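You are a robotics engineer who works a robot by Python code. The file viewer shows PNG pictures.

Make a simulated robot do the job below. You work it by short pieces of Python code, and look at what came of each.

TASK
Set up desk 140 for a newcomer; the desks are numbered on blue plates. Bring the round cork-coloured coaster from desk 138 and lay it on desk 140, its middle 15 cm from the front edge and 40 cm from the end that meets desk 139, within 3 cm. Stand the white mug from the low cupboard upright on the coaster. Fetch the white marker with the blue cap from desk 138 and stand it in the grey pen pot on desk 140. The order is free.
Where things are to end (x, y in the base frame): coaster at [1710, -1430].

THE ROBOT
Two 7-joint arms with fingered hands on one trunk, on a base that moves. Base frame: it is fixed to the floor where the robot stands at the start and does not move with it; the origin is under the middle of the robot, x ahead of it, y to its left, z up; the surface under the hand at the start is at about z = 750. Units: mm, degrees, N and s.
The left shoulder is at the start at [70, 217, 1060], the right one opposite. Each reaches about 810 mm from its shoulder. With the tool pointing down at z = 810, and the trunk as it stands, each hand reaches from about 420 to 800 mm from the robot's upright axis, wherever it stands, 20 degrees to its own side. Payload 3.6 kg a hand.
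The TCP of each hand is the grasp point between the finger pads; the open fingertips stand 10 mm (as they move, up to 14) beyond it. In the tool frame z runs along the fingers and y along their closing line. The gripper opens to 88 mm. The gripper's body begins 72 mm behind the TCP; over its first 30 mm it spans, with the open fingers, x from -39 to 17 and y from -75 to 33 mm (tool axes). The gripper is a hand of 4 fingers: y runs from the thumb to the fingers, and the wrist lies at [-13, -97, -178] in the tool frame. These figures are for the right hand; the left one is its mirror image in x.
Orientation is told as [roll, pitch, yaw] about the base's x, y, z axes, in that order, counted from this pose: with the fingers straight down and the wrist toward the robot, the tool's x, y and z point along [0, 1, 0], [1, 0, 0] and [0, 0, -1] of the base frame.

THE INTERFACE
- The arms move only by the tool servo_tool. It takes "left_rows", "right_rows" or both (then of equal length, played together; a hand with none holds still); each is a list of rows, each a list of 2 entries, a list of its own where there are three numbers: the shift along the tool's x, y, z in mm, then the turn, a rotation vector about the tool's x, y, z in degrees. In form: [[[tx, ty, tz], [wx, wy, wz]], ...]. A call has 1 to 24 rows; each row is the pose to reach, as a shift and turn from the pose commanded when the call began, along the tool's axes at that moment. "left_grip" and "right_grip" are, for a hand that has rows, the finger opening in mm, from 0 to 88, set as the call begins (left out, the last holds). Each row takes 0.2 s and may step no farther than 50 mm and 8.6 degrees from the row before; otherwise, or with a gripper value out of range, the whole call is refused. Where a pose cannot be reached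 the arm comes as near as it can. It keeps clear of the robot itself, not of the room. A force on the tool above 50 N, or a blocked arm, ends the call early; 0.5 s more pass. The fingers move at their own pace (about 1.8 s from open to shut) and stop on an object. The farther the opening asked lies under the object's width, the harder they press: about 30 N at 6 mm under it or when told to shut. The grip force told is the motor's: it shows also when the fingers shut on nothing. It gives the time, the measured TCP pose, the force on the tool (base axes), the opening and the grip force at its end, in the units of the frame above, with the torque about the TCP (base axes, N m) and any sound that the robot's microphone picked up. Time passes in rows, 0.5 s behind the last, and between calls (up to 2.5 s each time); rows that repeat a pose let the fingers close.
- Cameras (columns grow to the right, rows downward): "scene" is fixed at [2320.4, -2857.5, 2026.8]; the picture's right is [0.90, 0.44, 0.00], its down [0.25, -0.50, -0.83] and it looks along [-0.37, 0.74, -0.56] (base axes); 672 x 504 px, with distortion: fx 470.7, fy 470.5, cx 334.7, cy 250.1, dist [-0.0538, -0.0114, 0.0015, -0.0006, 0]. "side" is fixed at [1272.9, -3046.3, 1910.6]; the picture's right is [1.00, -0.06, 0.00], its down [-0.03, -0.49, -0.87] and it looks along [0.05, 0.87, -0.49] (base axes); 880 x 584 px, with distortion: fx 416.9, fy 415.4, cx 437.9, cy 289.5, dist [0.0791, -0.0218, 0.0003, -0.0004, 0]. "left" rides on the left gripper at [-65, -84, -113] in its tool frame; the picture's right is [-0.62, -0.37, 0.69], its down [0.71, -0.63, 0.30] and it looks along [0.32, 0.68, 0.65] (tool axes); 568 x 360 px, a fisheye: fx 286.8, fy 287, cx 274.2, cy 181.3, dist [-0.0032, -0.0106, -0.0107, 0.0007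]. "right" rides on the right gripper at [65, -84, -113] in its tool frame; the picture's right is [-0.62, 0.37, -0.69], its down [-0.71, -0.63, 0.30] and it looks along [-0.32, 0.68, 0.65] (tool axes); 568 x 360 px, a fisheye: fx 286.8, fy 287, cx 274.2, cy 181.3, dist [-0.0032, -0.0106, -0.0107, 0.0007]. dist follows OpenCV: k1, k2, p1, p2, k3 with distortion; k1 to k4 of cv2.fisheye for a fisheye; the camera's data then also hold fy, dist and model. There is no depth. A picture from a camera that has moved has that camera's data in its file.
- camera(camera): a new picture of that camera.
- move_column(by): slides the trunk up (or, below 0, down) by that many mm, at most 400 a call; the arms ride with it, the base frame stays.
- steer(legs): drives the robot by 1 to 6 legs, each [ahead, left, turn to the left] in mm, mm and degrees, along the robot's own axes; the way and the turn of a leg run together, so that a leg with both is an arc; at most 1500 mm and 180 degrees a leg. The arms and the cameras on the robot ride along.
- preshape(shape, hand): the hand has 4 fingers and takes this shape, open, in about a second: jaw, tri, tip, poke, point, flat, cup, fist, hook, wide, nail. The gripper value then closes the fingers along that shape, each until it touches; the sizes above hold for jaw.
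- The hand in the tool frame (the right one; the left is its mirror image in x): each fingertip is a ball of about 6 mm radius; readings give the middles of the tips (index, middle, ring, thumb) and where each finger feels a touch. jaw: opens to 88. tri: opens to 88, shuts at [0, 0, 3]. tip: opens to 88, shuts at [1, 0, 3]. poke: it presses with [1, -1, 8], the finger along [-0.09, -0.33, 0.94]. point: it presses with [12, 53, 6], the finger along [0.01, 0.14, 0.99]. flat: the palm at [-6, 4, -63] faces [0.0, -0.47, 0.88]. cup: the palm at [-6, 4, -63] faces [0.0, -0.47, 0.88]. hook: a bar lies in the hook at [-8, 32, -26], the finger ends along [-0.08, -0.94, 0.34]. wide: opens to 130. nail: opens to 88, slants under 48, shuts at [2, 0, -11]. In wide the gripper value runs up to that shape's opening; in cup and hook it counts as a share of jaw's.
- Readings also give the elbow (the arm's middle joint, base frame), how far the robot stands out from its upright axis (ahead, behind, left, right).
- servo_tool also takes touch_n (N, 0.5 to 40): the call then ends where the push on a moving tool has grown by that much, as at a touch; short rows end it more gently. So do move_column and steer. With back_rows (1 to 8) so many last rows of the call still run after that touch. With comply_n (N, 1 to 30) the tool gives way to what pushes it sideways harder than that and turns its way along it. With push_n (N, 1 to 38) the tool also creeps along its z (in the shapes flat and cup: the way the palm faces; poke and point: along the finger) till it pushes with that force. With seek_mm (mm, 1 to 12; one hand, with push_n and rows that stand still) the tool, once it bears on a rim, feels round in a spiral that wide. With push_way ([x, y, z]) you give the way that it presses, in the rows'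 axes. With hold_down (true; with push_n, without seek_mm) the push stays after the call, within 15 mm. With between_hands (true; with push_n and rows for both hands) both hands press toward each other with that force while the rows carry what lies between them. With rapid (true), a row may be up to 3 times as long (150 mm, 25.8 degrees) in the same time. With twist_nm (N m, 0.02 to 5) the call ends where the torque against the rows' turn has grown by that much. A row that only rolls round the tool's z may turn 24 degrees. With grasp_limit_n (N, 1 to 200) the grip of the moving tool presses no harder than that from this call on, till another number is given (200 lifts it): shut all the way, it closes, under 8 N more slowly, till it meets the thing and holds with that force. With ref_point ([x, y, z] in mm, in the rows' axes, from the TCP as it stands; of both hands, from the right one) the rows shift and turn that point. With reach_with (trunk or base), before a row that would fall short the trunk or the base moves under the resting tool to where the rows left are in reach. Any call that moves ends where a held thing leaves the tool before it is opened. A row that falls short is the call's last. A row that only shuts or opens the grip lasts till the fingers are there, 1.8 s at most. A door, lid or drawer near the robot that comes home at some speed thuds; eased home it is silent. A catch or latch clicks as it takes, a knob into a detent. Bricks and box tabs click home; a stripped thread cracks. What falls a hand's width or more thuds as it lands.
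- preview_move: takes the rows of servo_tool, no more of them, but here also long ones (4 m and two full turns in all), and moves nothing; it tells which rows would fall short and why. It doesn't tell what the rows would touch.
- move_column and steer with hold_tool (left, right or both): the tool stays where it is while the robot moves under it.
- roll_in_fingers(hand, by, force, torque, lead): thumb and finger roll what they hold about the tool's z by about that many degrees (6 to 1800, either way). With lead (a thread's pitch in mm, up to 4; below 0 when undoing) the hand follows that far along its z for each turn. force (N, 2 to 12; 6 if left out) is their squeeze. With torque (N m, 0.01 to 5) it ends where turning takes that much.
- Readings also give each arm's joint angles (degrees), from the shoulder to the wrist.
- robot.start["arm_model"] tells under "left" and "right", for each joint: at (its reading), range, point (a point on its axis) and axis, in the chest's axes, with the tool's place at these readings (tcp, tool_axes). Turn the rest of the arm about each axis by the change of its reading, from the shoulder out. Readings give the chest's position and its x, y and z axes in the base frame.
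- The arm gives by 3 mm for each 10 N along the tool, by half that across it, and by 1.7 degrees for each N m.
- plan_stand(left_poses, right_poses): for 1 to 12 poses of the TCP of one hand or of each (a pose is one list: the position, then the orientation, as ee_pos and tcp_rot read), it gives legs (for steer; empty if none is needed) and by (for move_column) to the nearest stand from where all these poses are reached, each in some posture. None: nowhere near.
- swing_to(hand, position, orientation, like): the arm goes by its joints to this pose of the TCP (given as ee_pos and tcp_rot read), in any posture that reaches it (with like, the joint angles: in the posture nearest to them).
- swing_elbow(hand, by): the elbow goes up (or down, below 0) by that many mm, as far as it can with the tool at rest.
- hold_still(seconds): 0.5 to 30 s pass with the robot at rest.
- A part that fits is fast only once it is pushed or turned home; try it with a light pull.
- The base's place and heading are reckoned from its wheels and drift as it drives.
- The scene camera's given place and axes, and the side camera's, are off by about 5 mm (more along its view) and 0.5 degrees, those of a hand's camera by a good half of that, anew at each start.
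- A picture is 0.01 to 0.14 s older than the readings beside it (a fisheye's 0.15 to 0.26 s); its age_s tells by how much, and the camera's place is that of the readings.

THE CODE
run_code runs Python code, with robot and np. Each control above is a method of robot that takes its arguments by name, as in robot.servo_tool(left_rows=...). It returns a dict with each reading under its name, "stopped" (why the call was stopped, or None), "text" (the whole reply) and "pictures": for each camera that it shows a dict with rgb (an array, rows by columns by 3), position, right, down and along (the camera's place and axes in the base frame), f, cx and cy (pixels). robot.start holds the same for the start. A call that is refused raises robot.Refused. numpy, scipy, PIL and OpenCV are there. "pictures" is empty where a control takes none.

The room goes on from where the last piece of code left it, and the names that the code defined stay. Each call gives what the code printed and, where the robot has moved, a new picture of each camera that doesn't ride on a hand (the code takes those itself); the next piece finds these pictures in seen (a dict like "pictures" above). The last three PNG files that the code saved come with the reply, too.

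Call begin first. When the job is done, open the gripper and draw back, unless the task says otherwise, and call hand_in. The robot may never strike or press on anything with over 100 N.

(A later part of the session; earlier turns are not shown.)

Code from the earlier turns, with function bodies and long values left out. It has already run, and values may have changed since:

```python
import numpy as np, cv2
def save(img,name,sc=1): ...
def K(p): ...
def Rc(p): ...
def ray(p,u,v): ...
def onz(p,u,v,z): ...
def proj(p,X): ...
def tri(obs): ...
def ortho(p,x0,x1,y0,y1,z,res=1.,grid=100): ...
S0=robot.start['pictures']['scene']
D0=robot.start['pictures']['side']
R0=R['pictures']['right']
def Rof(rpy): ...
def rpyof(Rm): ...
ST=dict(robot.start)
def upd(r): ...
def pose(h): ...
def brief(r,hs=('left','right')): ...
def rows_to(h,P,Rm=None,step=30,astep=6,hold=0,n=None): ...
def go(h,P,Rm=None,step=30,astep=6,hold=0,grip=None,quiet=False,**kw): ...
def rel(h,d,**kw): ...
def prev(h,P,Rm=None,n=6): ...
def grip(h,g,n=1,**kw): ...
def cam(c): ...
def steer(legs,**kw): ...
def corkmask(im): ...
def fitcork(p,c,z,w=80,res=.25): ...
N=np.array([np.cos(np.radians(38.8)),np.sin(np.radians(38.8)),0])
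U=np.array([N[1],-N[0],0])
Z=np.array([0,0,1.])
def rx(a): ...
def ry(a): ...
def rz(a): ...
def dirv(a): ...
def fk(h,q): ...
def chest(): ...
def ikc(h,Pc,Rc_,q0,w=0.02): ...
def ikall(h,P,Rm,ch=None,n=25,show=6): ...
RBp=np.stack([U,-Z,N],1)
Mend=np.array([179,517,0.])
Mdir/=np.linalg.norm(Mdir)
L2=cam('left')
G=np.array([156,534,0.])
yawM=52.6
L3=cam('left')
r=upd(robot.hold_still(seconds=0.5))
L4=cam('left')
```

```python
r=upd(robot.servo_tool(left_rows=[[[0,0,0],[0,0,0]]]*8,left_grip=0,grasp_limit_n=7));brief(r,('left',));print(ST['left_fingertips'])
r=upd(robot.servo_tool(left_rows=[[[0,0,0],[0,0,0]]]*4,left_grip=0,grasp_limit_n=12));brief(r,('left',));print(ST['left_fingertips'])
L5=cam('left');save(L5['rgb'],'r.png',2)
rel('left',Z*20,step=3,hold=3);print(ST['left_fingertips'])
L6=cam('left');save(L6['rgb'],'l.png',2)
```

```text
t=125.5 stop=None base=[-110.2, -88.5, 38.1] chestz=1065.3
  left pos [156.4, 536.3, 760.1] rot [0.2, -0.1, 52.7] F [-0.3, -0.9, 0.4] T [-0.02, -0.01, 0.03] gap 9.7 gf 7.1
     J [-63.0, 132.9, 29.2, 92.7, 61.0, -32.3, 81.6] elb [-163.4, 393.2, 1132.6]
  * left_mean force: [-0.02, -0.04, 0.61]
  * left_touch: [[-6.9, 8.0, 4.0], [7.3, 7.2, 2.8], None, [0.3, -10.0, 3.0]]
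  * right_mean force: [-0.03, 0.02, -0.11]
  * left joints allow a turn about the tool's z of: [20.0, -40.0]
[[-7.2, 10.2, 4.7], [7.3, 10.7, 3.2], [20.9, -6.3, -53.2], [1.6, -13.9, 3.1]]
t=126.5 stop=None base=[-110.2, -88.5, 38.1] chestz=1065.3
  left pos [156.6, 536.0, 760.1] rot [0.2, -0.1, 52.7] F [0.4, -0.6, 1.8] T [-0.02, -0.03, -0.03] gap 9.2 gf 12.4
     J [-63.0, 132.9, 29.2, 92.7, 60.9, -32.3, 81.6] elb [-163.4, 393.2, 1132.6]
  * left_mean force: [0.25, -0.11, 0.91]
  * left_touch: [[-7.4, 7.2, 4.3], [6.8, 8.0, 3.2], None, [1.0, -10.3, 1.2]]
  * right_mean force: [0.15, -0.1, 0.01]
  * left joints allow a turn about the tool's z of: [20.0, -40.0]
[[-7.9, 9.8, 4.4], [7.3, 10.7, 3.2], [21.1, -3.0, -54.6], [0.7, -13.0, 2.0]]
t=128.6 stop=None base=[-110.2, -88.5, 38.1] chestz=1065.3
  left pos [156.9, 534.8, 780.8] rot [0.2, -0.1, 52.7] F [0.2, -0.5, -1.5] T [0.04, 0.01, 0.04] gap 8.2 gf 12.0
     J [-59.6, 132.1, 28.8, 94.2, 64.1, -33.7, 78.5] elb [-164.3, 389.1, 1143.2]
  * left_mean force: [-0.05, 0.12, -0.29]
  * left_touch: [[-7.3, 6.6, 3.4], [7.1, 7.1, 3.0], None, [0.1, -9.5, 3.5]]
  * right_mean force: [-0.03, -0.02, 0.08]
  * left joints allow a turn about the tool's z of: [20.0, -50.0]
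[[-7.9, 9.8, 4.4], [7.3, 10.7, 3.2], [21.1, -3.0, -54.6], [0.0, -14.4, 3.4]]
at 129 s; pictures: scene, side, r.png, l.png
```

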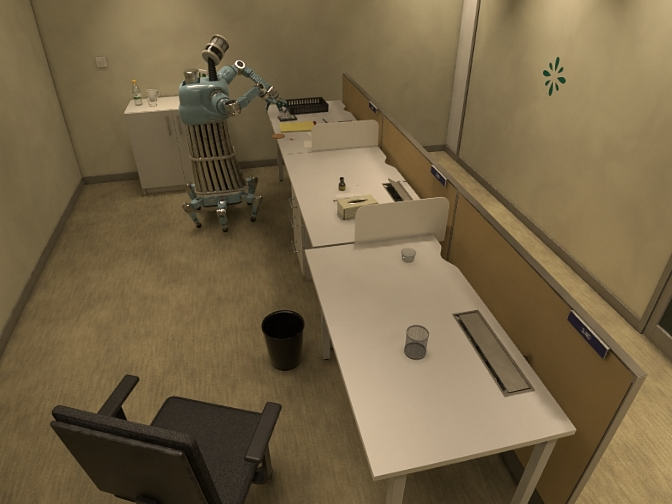

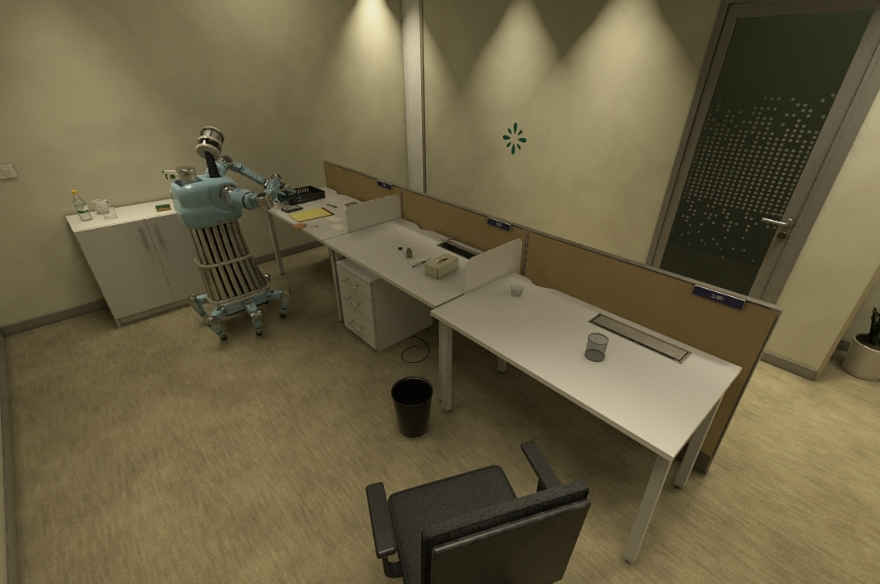

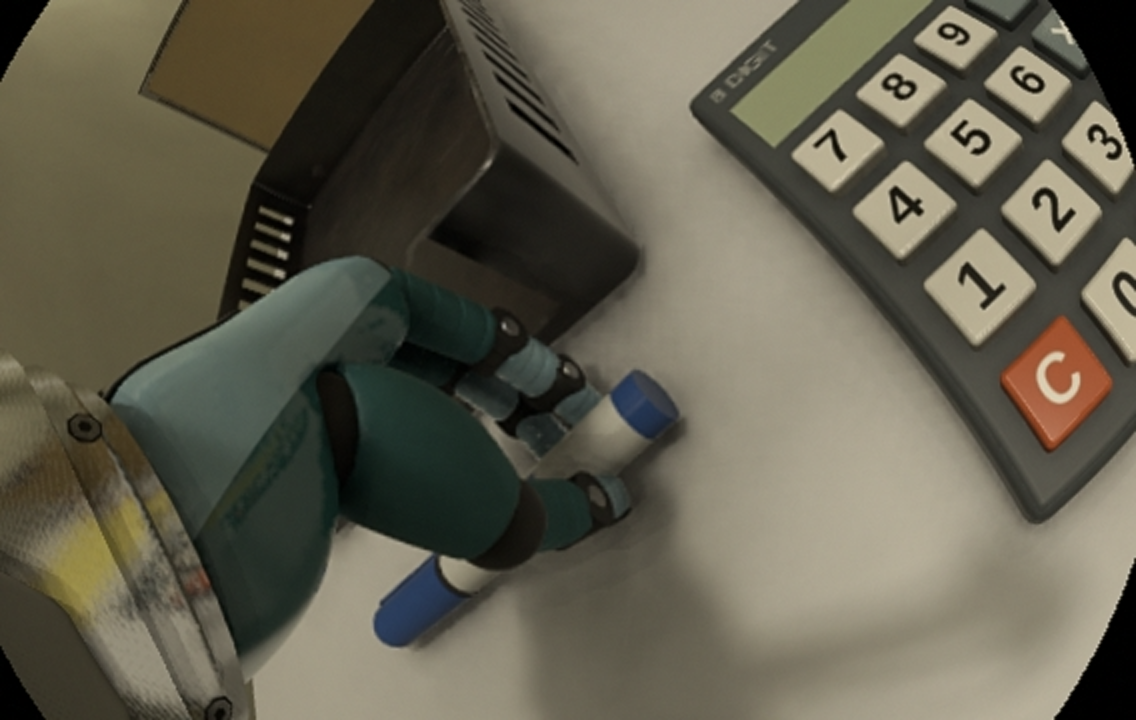

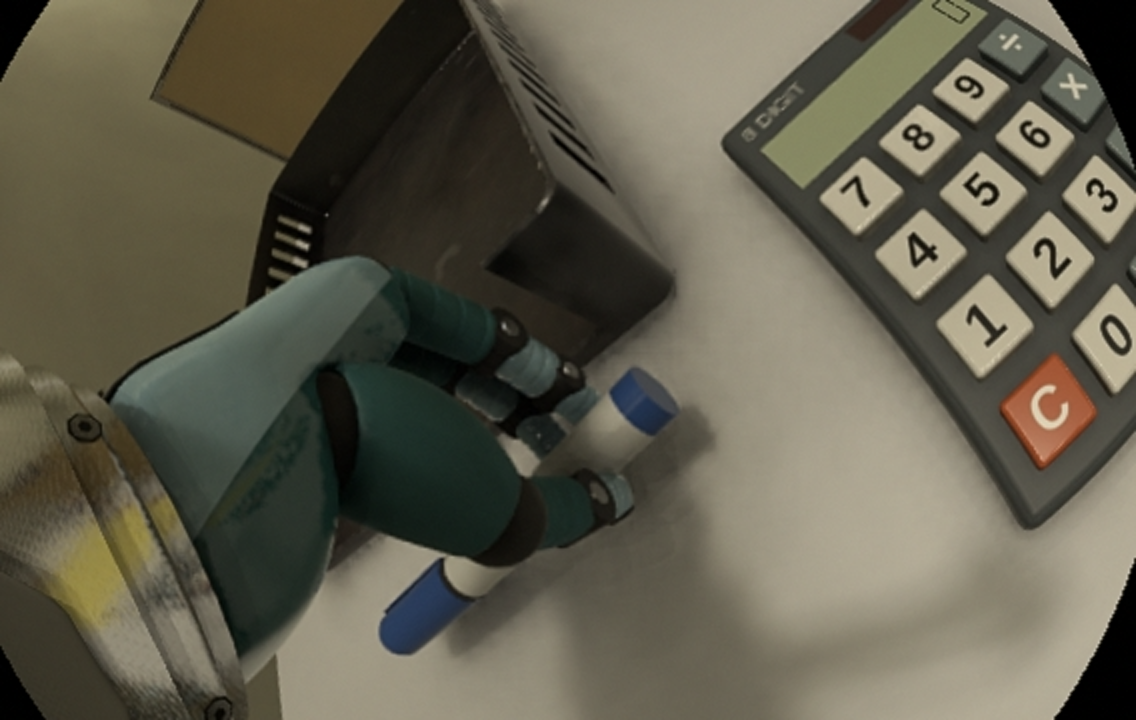

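```python
rel('left',Z*130,step=15,hold=1)
go('left',[100,470,950],None,step=15,hold=1)
L7=cam('left');save(L7['rgb'],'l.png',2)
def shake(h,a,pitch=0):
    z=dirv(a)*np.cos(np.radians(pitch))-Z*np.sin(np.radians(pitch))
    y=np.cross(Z,dirv(a))*(1 if h=='left' else -1)
    return np.stack([np.cross(y,z),y,z],1)
cp,cR=chest()
for a in (38,18):
    print(a);o=ikall('left',cp+cR@np.array([500,250,-80]),shake('left',a,10),n=16,show=8)
```

```text
t=131.1 stop=None base=[-110.2, -88.5, 38.1] chestz=1065.3
  left pos [156.2, 535.4, 908.8] rot [0.2, -0.1, 52.7] F [-0.4, -0.4, 0.0] T [0.02, -0.01, -0.04] gap 8.2 gf 12.2
     J [-42.0, 128.1, 30.5, 97.8, 82.6, -45.7, 59.5] elb [-210.5, 375.7, 1184.6]
  * left_touch: [[-8.0, 7.8, 3.2], [7.3, 7.9, 2.8], None, [-0.2, -10.2, 2.8]]
  * left joints allow a turn about the tool's z of: [100.0, -80.0]
t=133.1 stop=None base=[-110.2, -88.5, 38.1] chestz=1065.3
  left pos [101.3, 467.7, 949.8] rot [0.2, -0.1, 52.7] F [0.0, -0.5, -0.2] T [-0.02, 0.0, 0.0] gap 8.3 gf 12.2
     J [-21.2, 114.8, 24.1, 118.9, 77.5, -59.4, 63.3] elb [-289.8, 361.4, 1173.7]
  * left_touch: [[-7.8, 6.8, 3.0], [7.4, 6.5, 3.2], None, [-0.8, -9.9, 2.6]]
  * left joints allow a turn about the tool's z of: [200.0, -130.0]
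38
  margin 5 [ -4.  -7. -13. 139. -57. -66. 114.] elbow(chest) [  80.  178. -276.]
  margin 5 [  9.  31. -24. 139. -41. -93. 137.] elbow(chest) [ 133.  349. -237.]
  margin 5 [  1.  10. -16. 139. -51. -79. 124.] elbow(chest) [ 101.  258. -274.]
  margin 5 [  32.   55.  -46.  139.  -22. -106.  160.] elbow(chest) [ 179.  434. -138.]
  margin 5 [  21.   48.  -36.  139.  -29. -103.  152.] elbow(chest) [ 164.  413. -175.]
  margin 5 [ 14.  39. -28. 139. 144.  98. -36.] elbow(chest) [ 147.  382. -211.]
  margin 5 [ 15.  42. -30. 139. 146.  99. -34.] elbow(chest) [ 152.  390. -203.]
  margin 4 [ -6. -19. -11. 139. -60. -56. 108.] elbow(chest) [  70.  122. -262.]
18
at 133 s; pictures: scene, side, l.png
```

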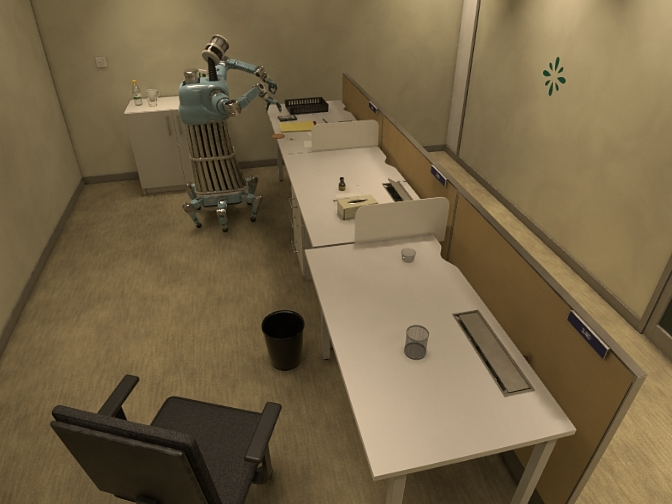

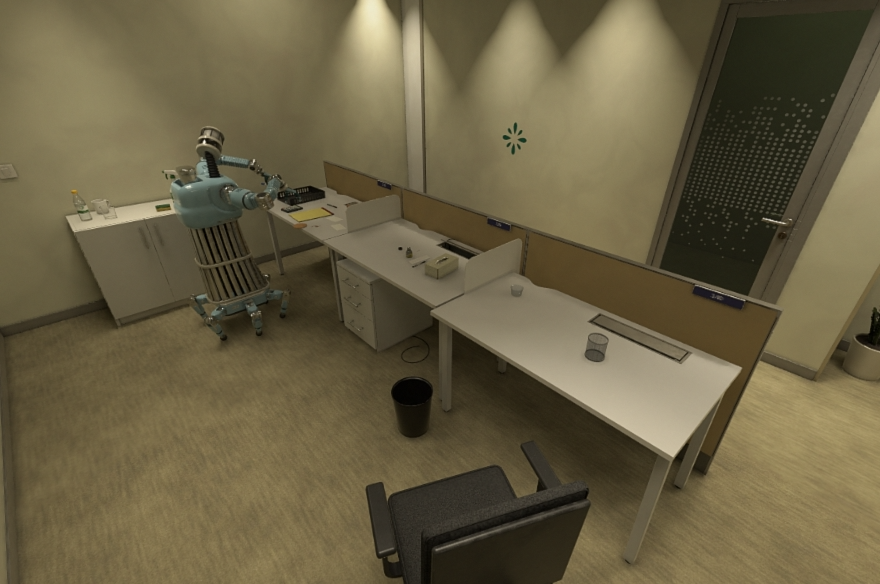

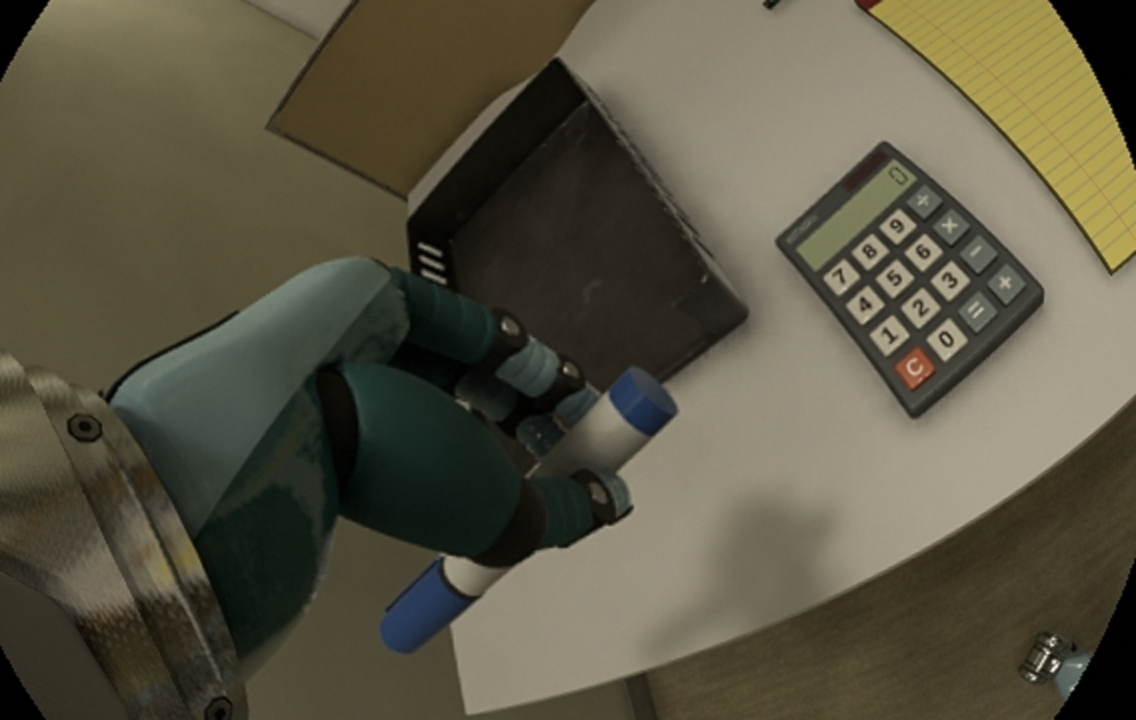

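```python
def nu(X): X=np.array(X,float);return np.array([X[:2]@N[:2],X[:2]@U[:2],X[2] if len(X)>2 else 0])
def xy(n,u,z=0): return n*N+u*U+z*Z
for nm,a,b in [('armL front',(131,377),(375,485)),('armR front',(273,404),(527,444)),('seat FL',(168,398),(389,495)),('back top L',(54,410),(424,535)),('back top R',(192,441),(587,487)),('bin top',(283,323),(412,390)),('140 corner far',(305,250),(431,311)),('140 corner near',(374,477),(672,456)),('pot bottom',(415.5,350.5),(595,355)),('pot top',(417.5,333.5),(597.5,339)),('small pot',(408,252),(517,287)),('cupb corner',(124,111),(75,232))]:
    X,e=tri([(S0,*a),(D0,*b)]);print(nm,X,'n,u',nu(X),e)
save(S0['rgb'][230:400,290:600],'a.png',4)
save(D0['rgb'][270:400,420:760],'b.png',4)
save(R0['rgb'][260:360,300:460],'c.png',6)
print(nu(onz(R0,805/2,650/2,60)),nu(onz(R0,762/2,680/2,30)),nu(onz(R0,787/2,707/2,30)),nu(onz(R0,770/2,607/2,30)))
```

```text
armL front [ 1117.4 -2142.2   660.5] n,u [-471.5 2369.6  660.5] [array([ 0.2, -0.6]), array([0.1, 0.7])]
armR front [ 1657.6 -2004.3   657.5] n,u [  35.9 2600.7  657.5] [array([ 0. , -0.2]), array([0.1, 0.2])]
seat FL [ 1147.6 -2036.5   445.6] n,u [-381.7 2306.3  445.6] [array([ 0.4, -1.7]), array([0.4, 2. ])]
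back top L [ 1273.6 -2484.2   955.3] n,u [-564.  2734.   955.3] [array([ 0.1, -0.3]), array([0.1, 0.4])]
back top R [ 1681.3 -2385.6   958.8] n,u [-184.5 2912.7  958.8] [array([-0.2,  0.7]), array([-0.3, -0.8])]
bin top [ 1227.5 -1280.2   262.5] n,u [ 154.5 1766.9  262.5] [array([ 0. , -0.2]), array([0.1, 0.2])]
140 corner far [ 1341.1 -1203.7   732.5] n,u [ 290.9 1778.4  732.5] [array([ 0. , -0.6]), array([0.1, 0.5])]
140 corner near [ 2093.  -2139.7   738.8] n,u [ 290.4 2979.   738.8] [array([ 0.2, -1.5]), array([0.7, 1.3])]
pot bottom [ 2043.9 -1620.9   745.9] n,u [ 577.2 2543.9  745.9] [array([ 0.1, -0.6]), array([0.2, 0.5])]
pot top [ 2041.5 -1616.5   828.6] n,u [ 578.1 2539.   828.6] [array([ 0.1, -0.8]), array([0.2, 0.6])]
small pot [ 1821.2 -1068.5   784.9] n,u [ 749.8 1973.9  784.9] [array([ 0.1, -0.9]), array([0.2, 0.8])]
cupb corner [-1063.8  -101.5   781.5] n,u [-892.6 -587.5  781.5] [array([0.1, 0.6]), array([-0.3, -0.7])]
[-302.1 2744.1   60. ] [-316.9 2314.1   30. ] [-528.1 2550.2   30. ] [ -24.6 2460.    30. ]
at 133 s; pictures: a.png, b.png, c.png
```

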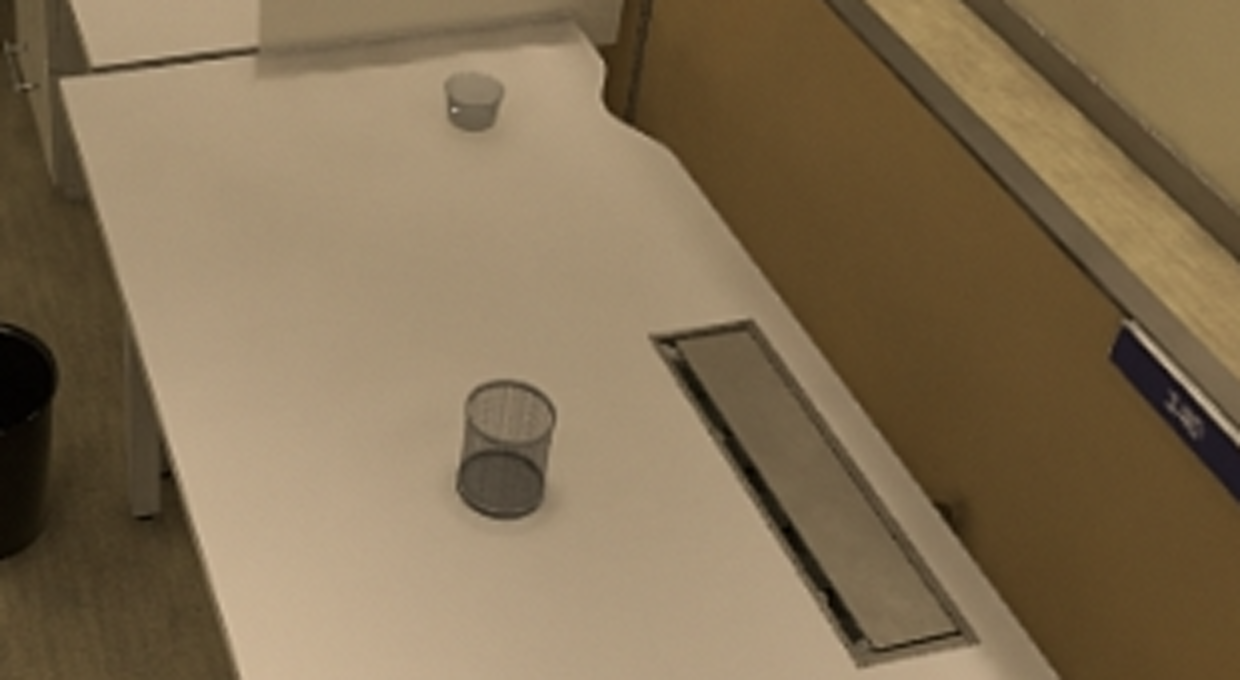

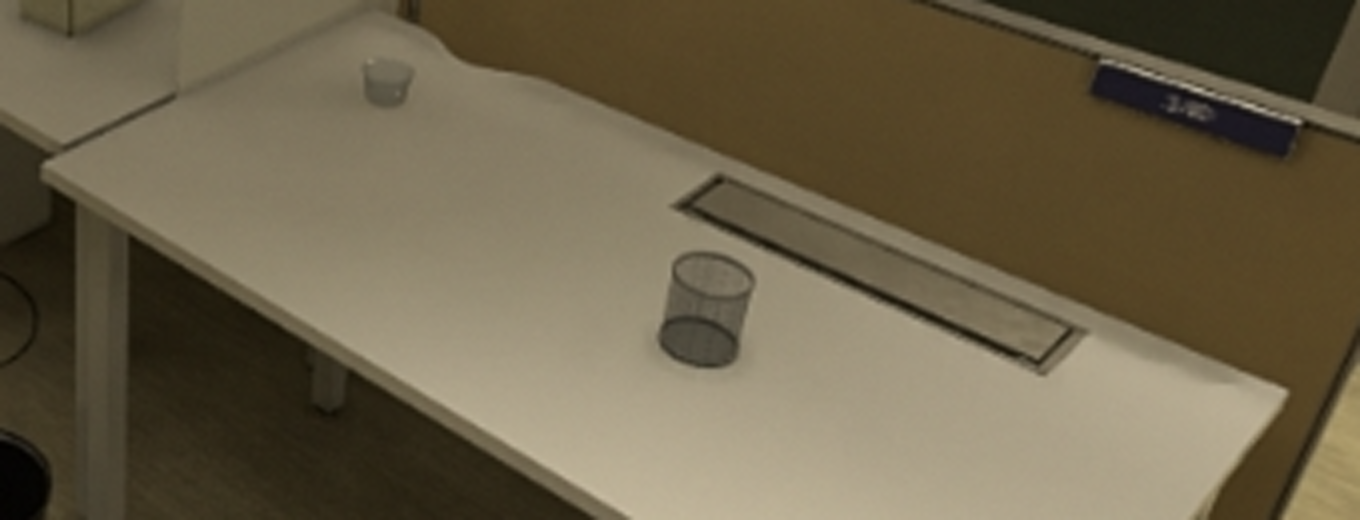

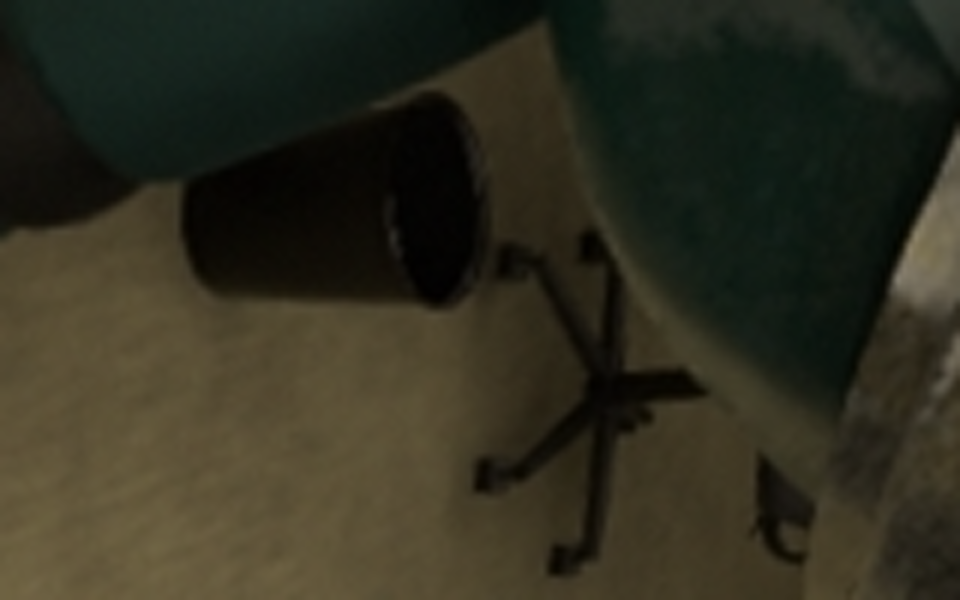

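```python
steer([[-130,0,0]])
r=upd(robot.preshape(shape='tri',hand='right'))
C=np.array([400,49.6,752.5])
Pup=C-110*N+Z*170
o=ikall('right',Pup,RBp,n=10,show=4)
print(rpyof(RBp@rx(-3)))
```

```text
t=135.4 stop=None base=[-216.6, -173.6, 37.9] chestz=1064.6
  left pos [-4.1, 385.7, 949.2] rot [0.1, 0.0, 52.5] F [-0.5, -0.2, 0.2] T [-0.03, 0.01, 0.04] gap 8.3 gf 11.6
     J [-21.3, 114.8, 24.1, 118.8, 77.5, -59.3, 63.3] elb [-394.6, 277.6, 1173.7]
  right pos [274.2, -55.5, 950.0] rot [0.0, -0.1, 37.8] F [-0.1, -0.2, 0.3] T [-0.02, 0.02, 0.03] gap 82.7 gf 0.1
     J [92.3, 75.1, -79.9, 132.3, -112.6, 78.7, -121.2] elb [208.4, -446.7, 1070.8]
  * left_touch: [[-8.1, 7.1, 3.3], [6.7, 7.4, 2.8], None, [-0.5, -9.4, 3.1]]
[554.0, 320.0, 543.0, 543.0]
  margin 5 [ -41.  121.   30.  139. -148.   55.   99.] elbow(chest) [ 191. -448.   99.]
  margin 5 [  71.   74.  -81.  139. -150.   68.   75.] elbow(chest) [ 172. -475.  -30.]
  margin 5 [  22.   59.  -30.  139. -157.   77.   56.] elbow(chest) [ 152. -448. -133.]
  margin 5 [  56.   72.  -65.  139. -151.   70.   71.] elbow(chest) [ 168. -473.  -51.]
[   0.    87.  -141.2]
at 137 s; pictures: scene, side
```

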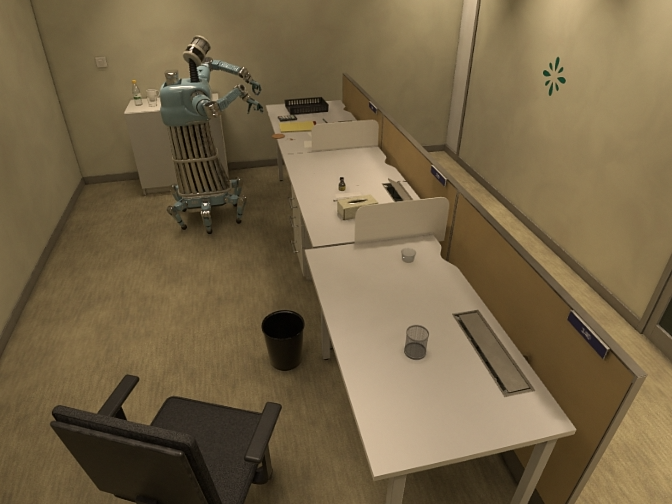

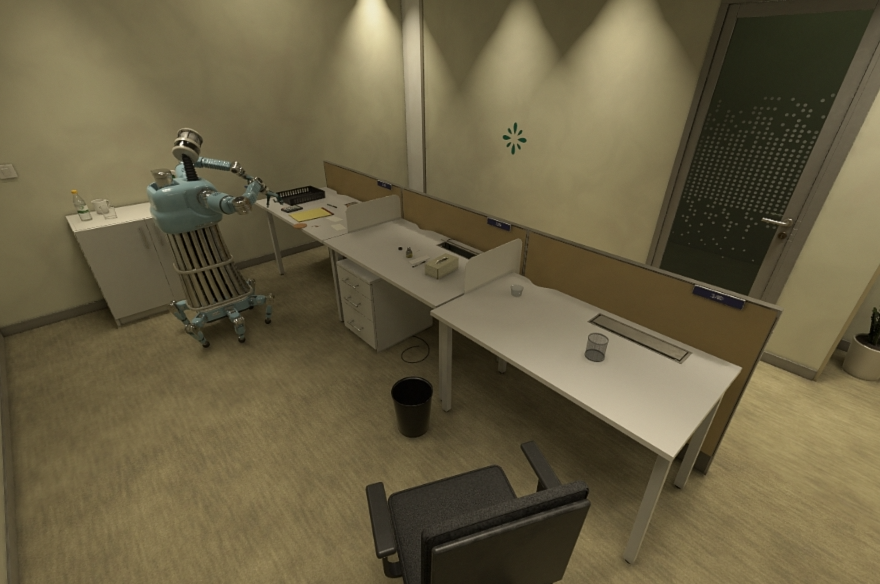

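```python
def chk_path(h,q1,n=10):
    cp,cR=chest();q0=np.array(ST[h+'_joint angles'])
    for s in np.linspace(0,1,n+1):
        p,Rm,pts=fk(h,q0+(np.array(q1)-q0)*s)
        print('%.1f'%s,'tcp',nu(cp+cR@p).round(),'wrist',nu(cp+cR@pts[5]).round(),'elb',nu(cp+cR@pts[3]).round())
cp,cR=chest()
Pup=C-70*N+Z*160
q,e=ikc('right',cR.T@(Pup-cp),cR.T@RBp,np.array([70,65,-90,125,20,-60,-100.]));print(q,e)
chk_path('right',q)
```

```text
[  76.    68.3  -85.9  129.5   29.9  -64.5 -105.8] 0.003890366986008611
0.0 tcp [179. 216. 949.] wrist [  81.  227. 1127.] elb [-116.  479. 1073.]
0.1 tcp [157. 144. 944.] wrist [  84.  224. 1116.] elb [-113.  478. 1070.]
0.2 tcp [136.  83. 964.] wrist [  88.  222. 1104.] elb [-109.  476. 1067.]
0.3 tcp [ 126.   41. 1003.] wrist [  90.  219. 1093.] elb [-106.  475. 1064.]
0.4 tcp [ 135.   21. 1048.] wrist [  92.  216. 1081.] elb [-103.  474. 1060.]
0.5 tcp [ 164.   24. 1086.] wrist [  94.  214. 1069.] elb [-100.  472. 1056.]
0.6 tcp [ 207.   47. 1102.] wrist [  95.  211. 1058.] elb [ -98.  471. 1052.]
0.7 tcp [ 251.   84. 1089.] wrist [  96.  208. 1046.] elb [ -95.  470. 1048.]
0.8 tcp [ 284.  128. 1047.] wrist [  96.  205. 1034.] elb [ -93.  468. 1044.]
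0.9 tcp [293. 173. 983.] wrist [  96.  202. 1021.] elb [ -91.  467. 1039.]
1.0 tcp [273. 212. 913.] wrist [  95.  199. 1009.] elb [ -88.  465. 1035.]
at 137 s; pictures: none, as the robot has not moved
```

```python
print(np.abs(Rof([0,90,-141.2])-RBp).max())
try:
    r=upd(robot.swing_to(hand='right',position=list(map(float,Pup)),orientation=[0,90,-141.2],like=list(map(float,q))));brief(r)
except robot.Refused as e: print('refused',e)
r=upd(robot.hold_still(seconds=0.5))
R17=cam('right');save(R17['rgb'],'r.png',2)
```

```text
3.3306690738754696e-16
t=142.5 stop=None base=[-216.6, -173.6, 37.9] chestz=1067.3
  left pos [-4.1, 382.3, 950.0] rot [0.2, -0.1, 52.5] F [-0.2, 1.0, -1.0] T [0.01, -0.04, -0.01] gap 8.6 gf 12.4
     J [-21.5, 114.8, 24.0, 118.9, 77.2, -59.1, 63.5] elb [-391.8, 281.2, 1175.0]
  right pos [345.0, 6.0, 913.1] rot [-125.3, 89.9, 93.7] F [-0.1, -0.4, -0.9] T [-0.03, -0.01, -0.02] gap 81.9 gf 0.1
     J [74.1, 68.4, -84.7, 129.5, 29.2, -64.1, -106.0] elb [223.8, -418.3, 1035.5]
  * left_touch: [[-8.6, 6.9, 3.2], [8.5, 6.7, 3.6], None, [0.3, -10.0, 3.4]]
at 144 s; pictures: scene, side, r.png
```

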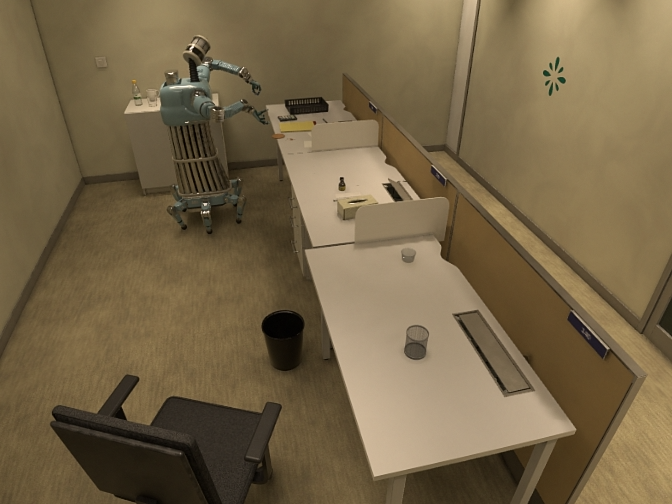

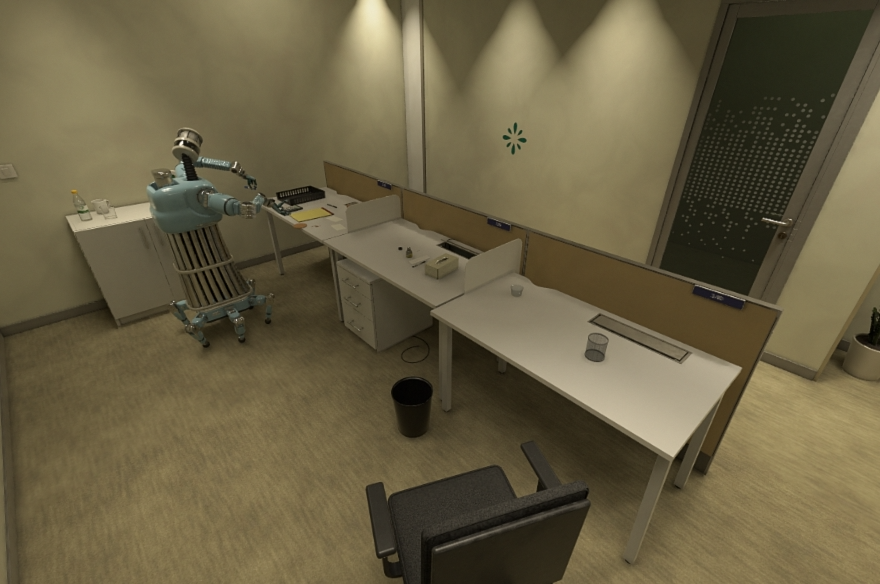

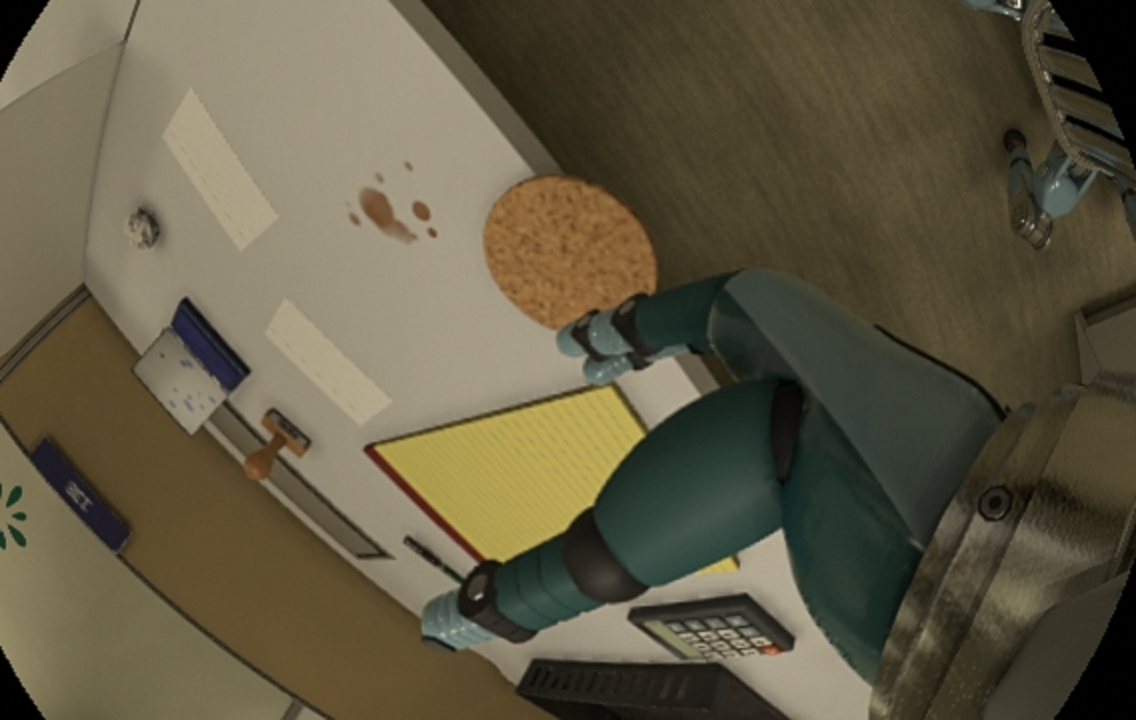

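```python
c=fitcork(R17,(400,50),755);print(c,nu([*c[:2],0]))
C=np.array([c[0],c[1],752.5])
go('right',C-85*N+Z*100,RBp,step=15,hold=4,grip=40)
go('right',C-85*N,RBp,step=15,hold=1)
r=upd(robot.hold_still(seconds=0.5));print(ST['right_fingertips'],nu(ST['right_ee_pos']))
R18=cam('right');save(R18['rgb'],'r.png',2)
def ortho_nu(p,n0,n1,u0,u1,z,res=1.,grid=50):
    # picture: u to the right, n up
    q=dict(p);M=np.stack([U,N,Z],0)
    for k in('position','right','down','along'): q[k]=M@np.array(p[k])
    return ortho(q,u0,u1,n0,n1,z,res,grid)
save(np.hstack([ortho_nu(R17,250,450,110,310,755,.35),ortho_nu(R18,250,450,110,310,755,.35)]),'b.png')
c=fitcork(R18,(400,50),755);print(c,nu([*c[:2],0]))
```

```text
[391.   41.7  49.9] [330.8 212.4   0. ]
t=148.0 stop=None base=[-216.6, -173.6, 37.9] chestz=1067.3
  right pos [323.9, -11.2, 851.6] rot [155.5, 89.9, 14.2] F [-0.4, -0.4, 0.1] T [0.02, -0.01, -0.02] gap 40.4 gf 0.0
     J [66.1, 69.3, -89.1, 131.3, 15.7, -62.5, -98.0] elb [213.5, -429.3, 1018.7]
  * left_mean force: [-0.04, -0.11, 0.18]
  * left_touch: [[-8.0, 7.5, 2.6], [7.9, 6.9, 3.1], None, [-0.5, -10.9, 3.1]]
  * right_mean force: [0.15, -0.11, -0.25]
  * right joints allow a turn about the tool's z of: [50.0, -110.0]
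t=149.8 stop=None base=[-216.6, -173.6, 37.9] chestz=1067.3
  right pos [325.7, -13.8, 751.9] rot [171.4, 89.9, 30.0] F [0.2, 0.1, -0.4] T [0.01, -0.01, 0.0] gap 40.4 gf 0.1
     J [55.1, 63.0, -93.6, 119.6, -1.5, -56.2, -87.9] elb [211.3, -409.9, 980.8]
  * left_touch: [[-8.5, 7.5, 3.0], [7.6, 7.4, 3.9], None, [0.2, -10.3, 3.2]]
  * right joints allow a turn about the tool's z of: [50.0, -120.0]
[[7.1, 26.5, 3.3], [-6.7, 25.4, 3.2], [-21.5, -6.0, -46.6], [-0.2, -27.3, 2.4]] [245.  214.4 752. ]
[385.3  34.5  50.4] [321.8 214.6   0. ]
at 150 s; pictures: scene, side, r.png, b.png
```

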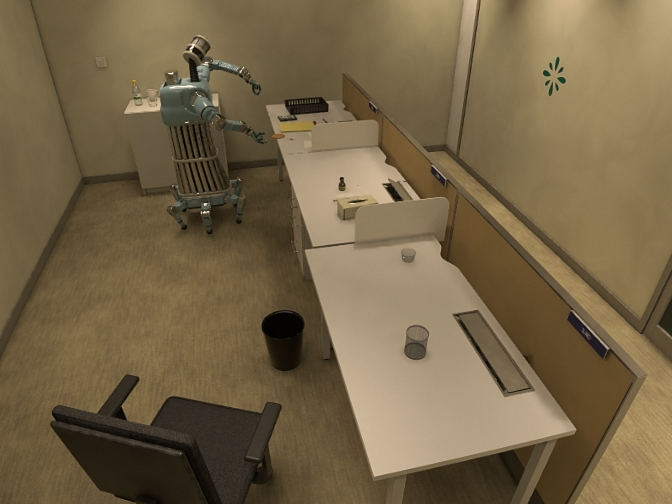

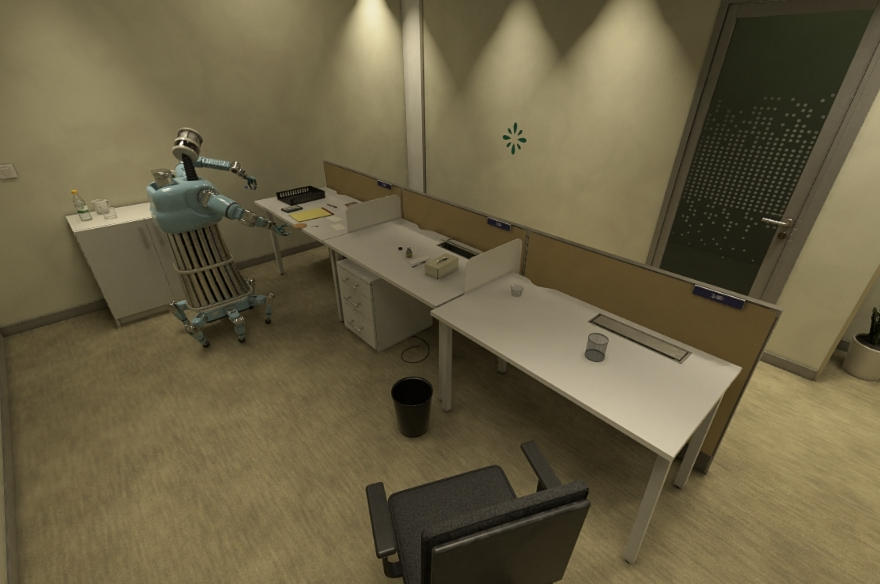

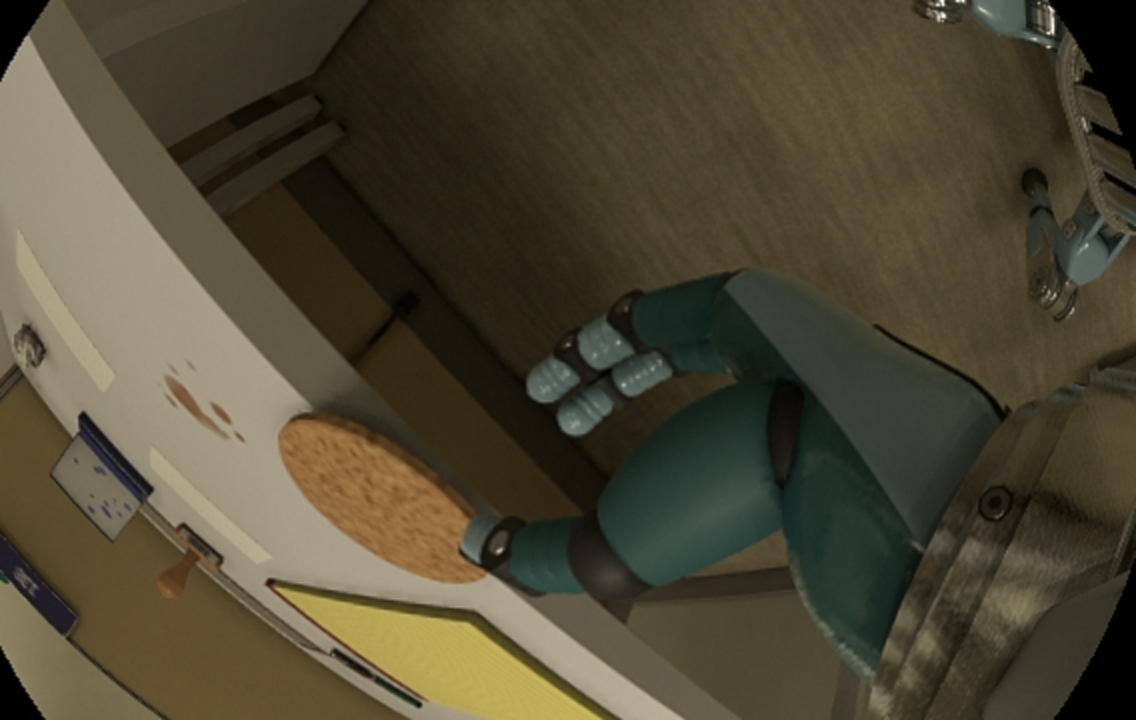

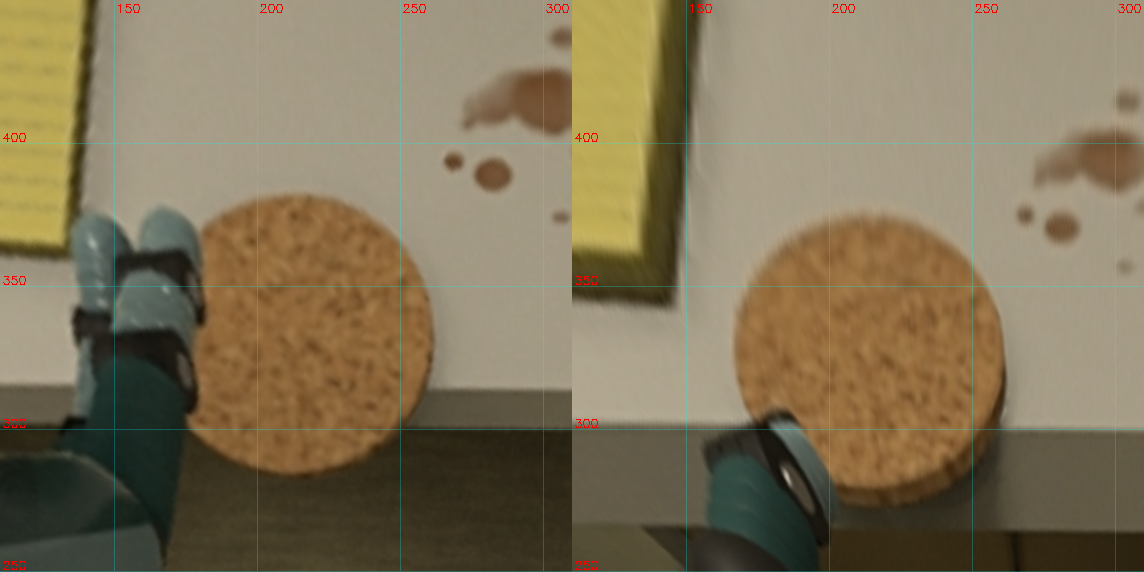

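```python
def overlay(p,pts,sc=3,crop=None,rad=6):
    im=cv2.resize(p['rgb'],None,fx=sc,fy=sc,interpolation=cv2.INTER_CUBIC)
    for X in pts:
        uv=proj(p,X)[0];d=np.linalg.norm(np.array(X)-p['position'])
        c=(int(round((uv[0]+.5)*sc)),int(round((uv[1]+.5)*sc)))
        cv2.circle(im,c,max(1,int(rad/d*p['f']*sc)),(255,0,0),1);cv2.circle(im,c,2,(255,0,0),-1)
    if crop: im=im[crop[1]*sc:crop[3]*sc,crop[0]*sc:crop[2]*sc]
    return im
def tips(h):
    p,Rm=pose(h);return [p+Rm@np.array(t) for t in ST[h+'_fingertips']]
save(overlay(R18,tips('right'),6,(190,140,350,310)),'a.png')
L8=cam('left');save(overlay(L8,tips('left'),4,(170,140,360,340)),'b.png')
```

```text
at 150 s; pictures: a.png, b.png
```

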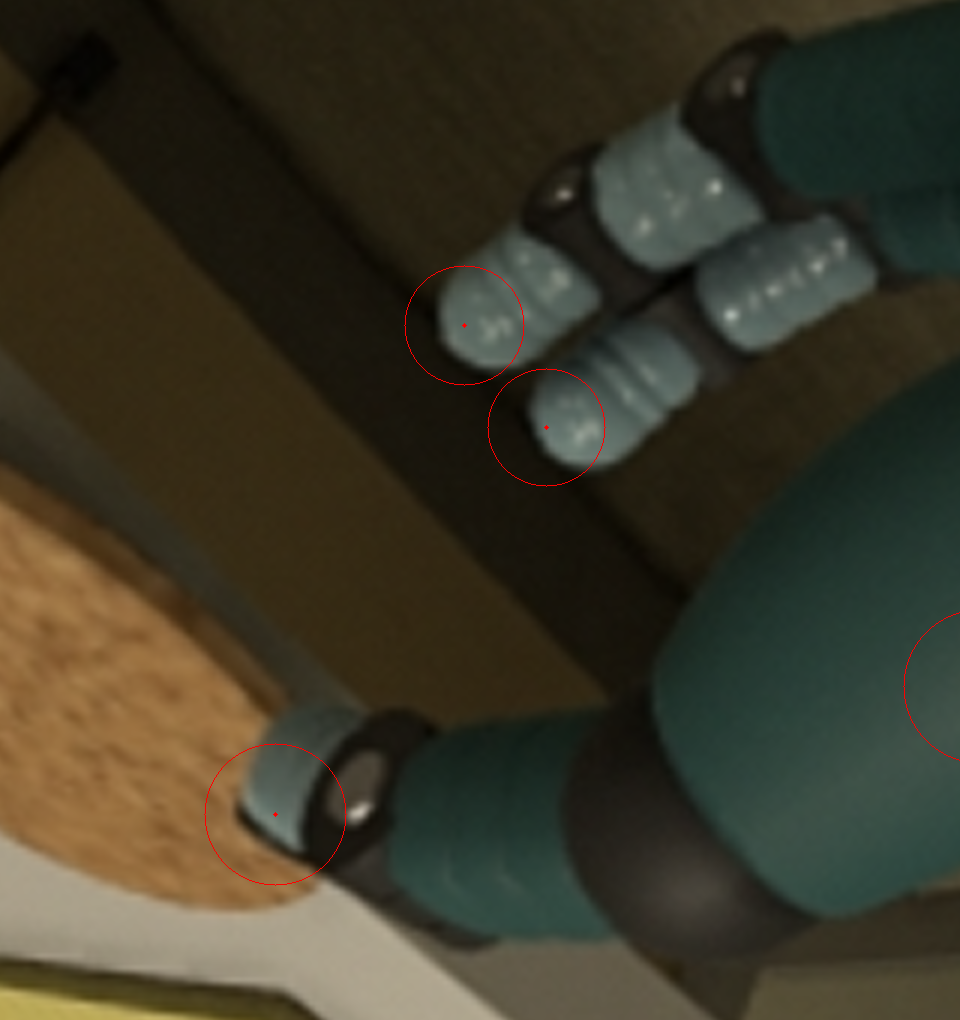

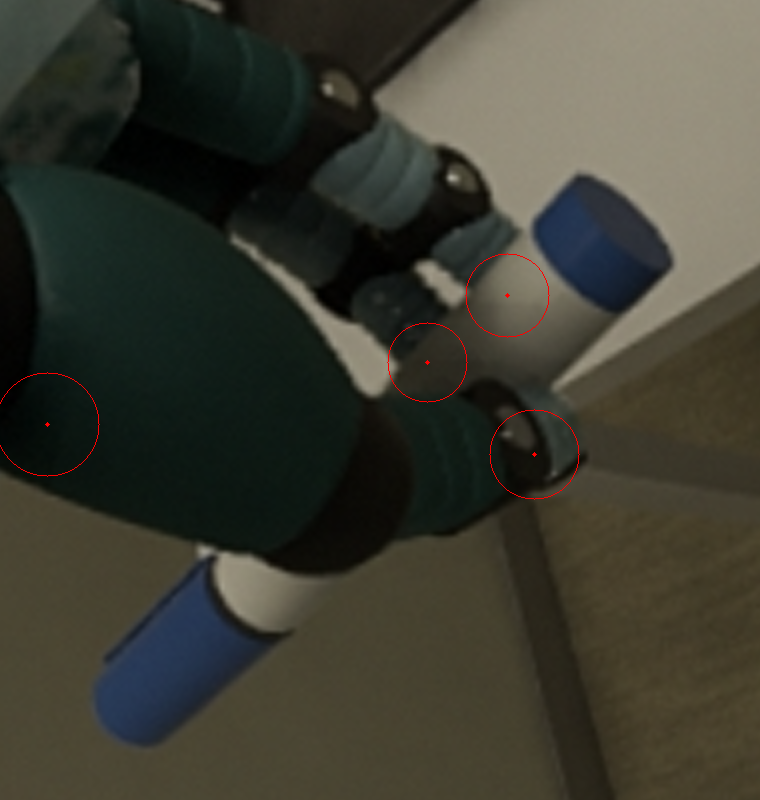

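```python
go('right',xy(300,214.5,753),RBp,step=5,hold=1,touch_n=2)
R19=cam('right');save(R19['rgb'],'l.png',2);print(nu(ST['right_ee_pos']))
if not ST['stopped']:
    r=upd(robot.servo_tool(right_rows=[[[0,0,0],[0,0,0]]]*4,right_grip=16,grasp_limit_n=7))
    r=upd(robot.servo_tool(right_rows=[[[0,0,0],[0,0,0]]]*8,right_grip=0,grasp_limit_n=7));brief(r,('right',));print(ST['right_fingertips'])
    R20=cam('right');save(R20['rgb'],'r.png',2)
```

```text
t=153.1 stop=None base=[-216.6, -173.6, 37.9] chestz=1067.3
  right pos [367.9, 22.8, 753.4] rot [163.5, 89.9, 22.0] F [0.2, -0.2, -1.1] T [-0.04, -0.05, -0.01] gap 40.4 gf 0.1
     J [58.4, 56.5, -91.6, 108.7, 5.1, -51.7, -92.6] elb [224.9, -378.1, 976.5]
  * left_touch: [[-7.2, 7.9, 2.0], [6.5, 6.9, 2.7], None, [0.4, -10.3, 3.6]]
  * right joints allow a turn about the tool's z of: [230.0, -140.0]
[301.  212.8 753.4]
t=157.5 stop=None base=[-216.6, -173.6, 37.9] chestz=1067.3
  right pos [367.8, 22.6, 753.4] rot [156.8, 90.0, 15.3] F [-0.4, 0.2, -0.4] T [0.03, -0.02, 0.01] gap 3.1 gf 6.7
     J [58.4, 56.6, -91.6, 108.7, 5.1, -51.7, -92.6] elb [224.9, -378.1, 976.5]
  * left_mean force: [0.05, -0.13, -0.18]
  * left_touch: [[-7.4, 7.0, 2.8], [6.7, 6.8, 3.2], None, [0.2, -9.6, 2.7]]
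  * right_mean force: [0.16, -0.11, -0.06]
  * right_touch: [[7.9, 1.5, 3.0], [-6.7, 2.3, 3.2], None, [0.2, -3.9, 2.2]]
  * right joints allow a turn about the tool's z of: [230.0, -140.0]
[[6.8, 7.2, 3.5], [-7.9, 5.2, 2.9], [-20.8, -4.8, -53.6], [0.4, -8.0, 1.5]]
at 158 s; pictures: scene, side, l.png, r.png
```

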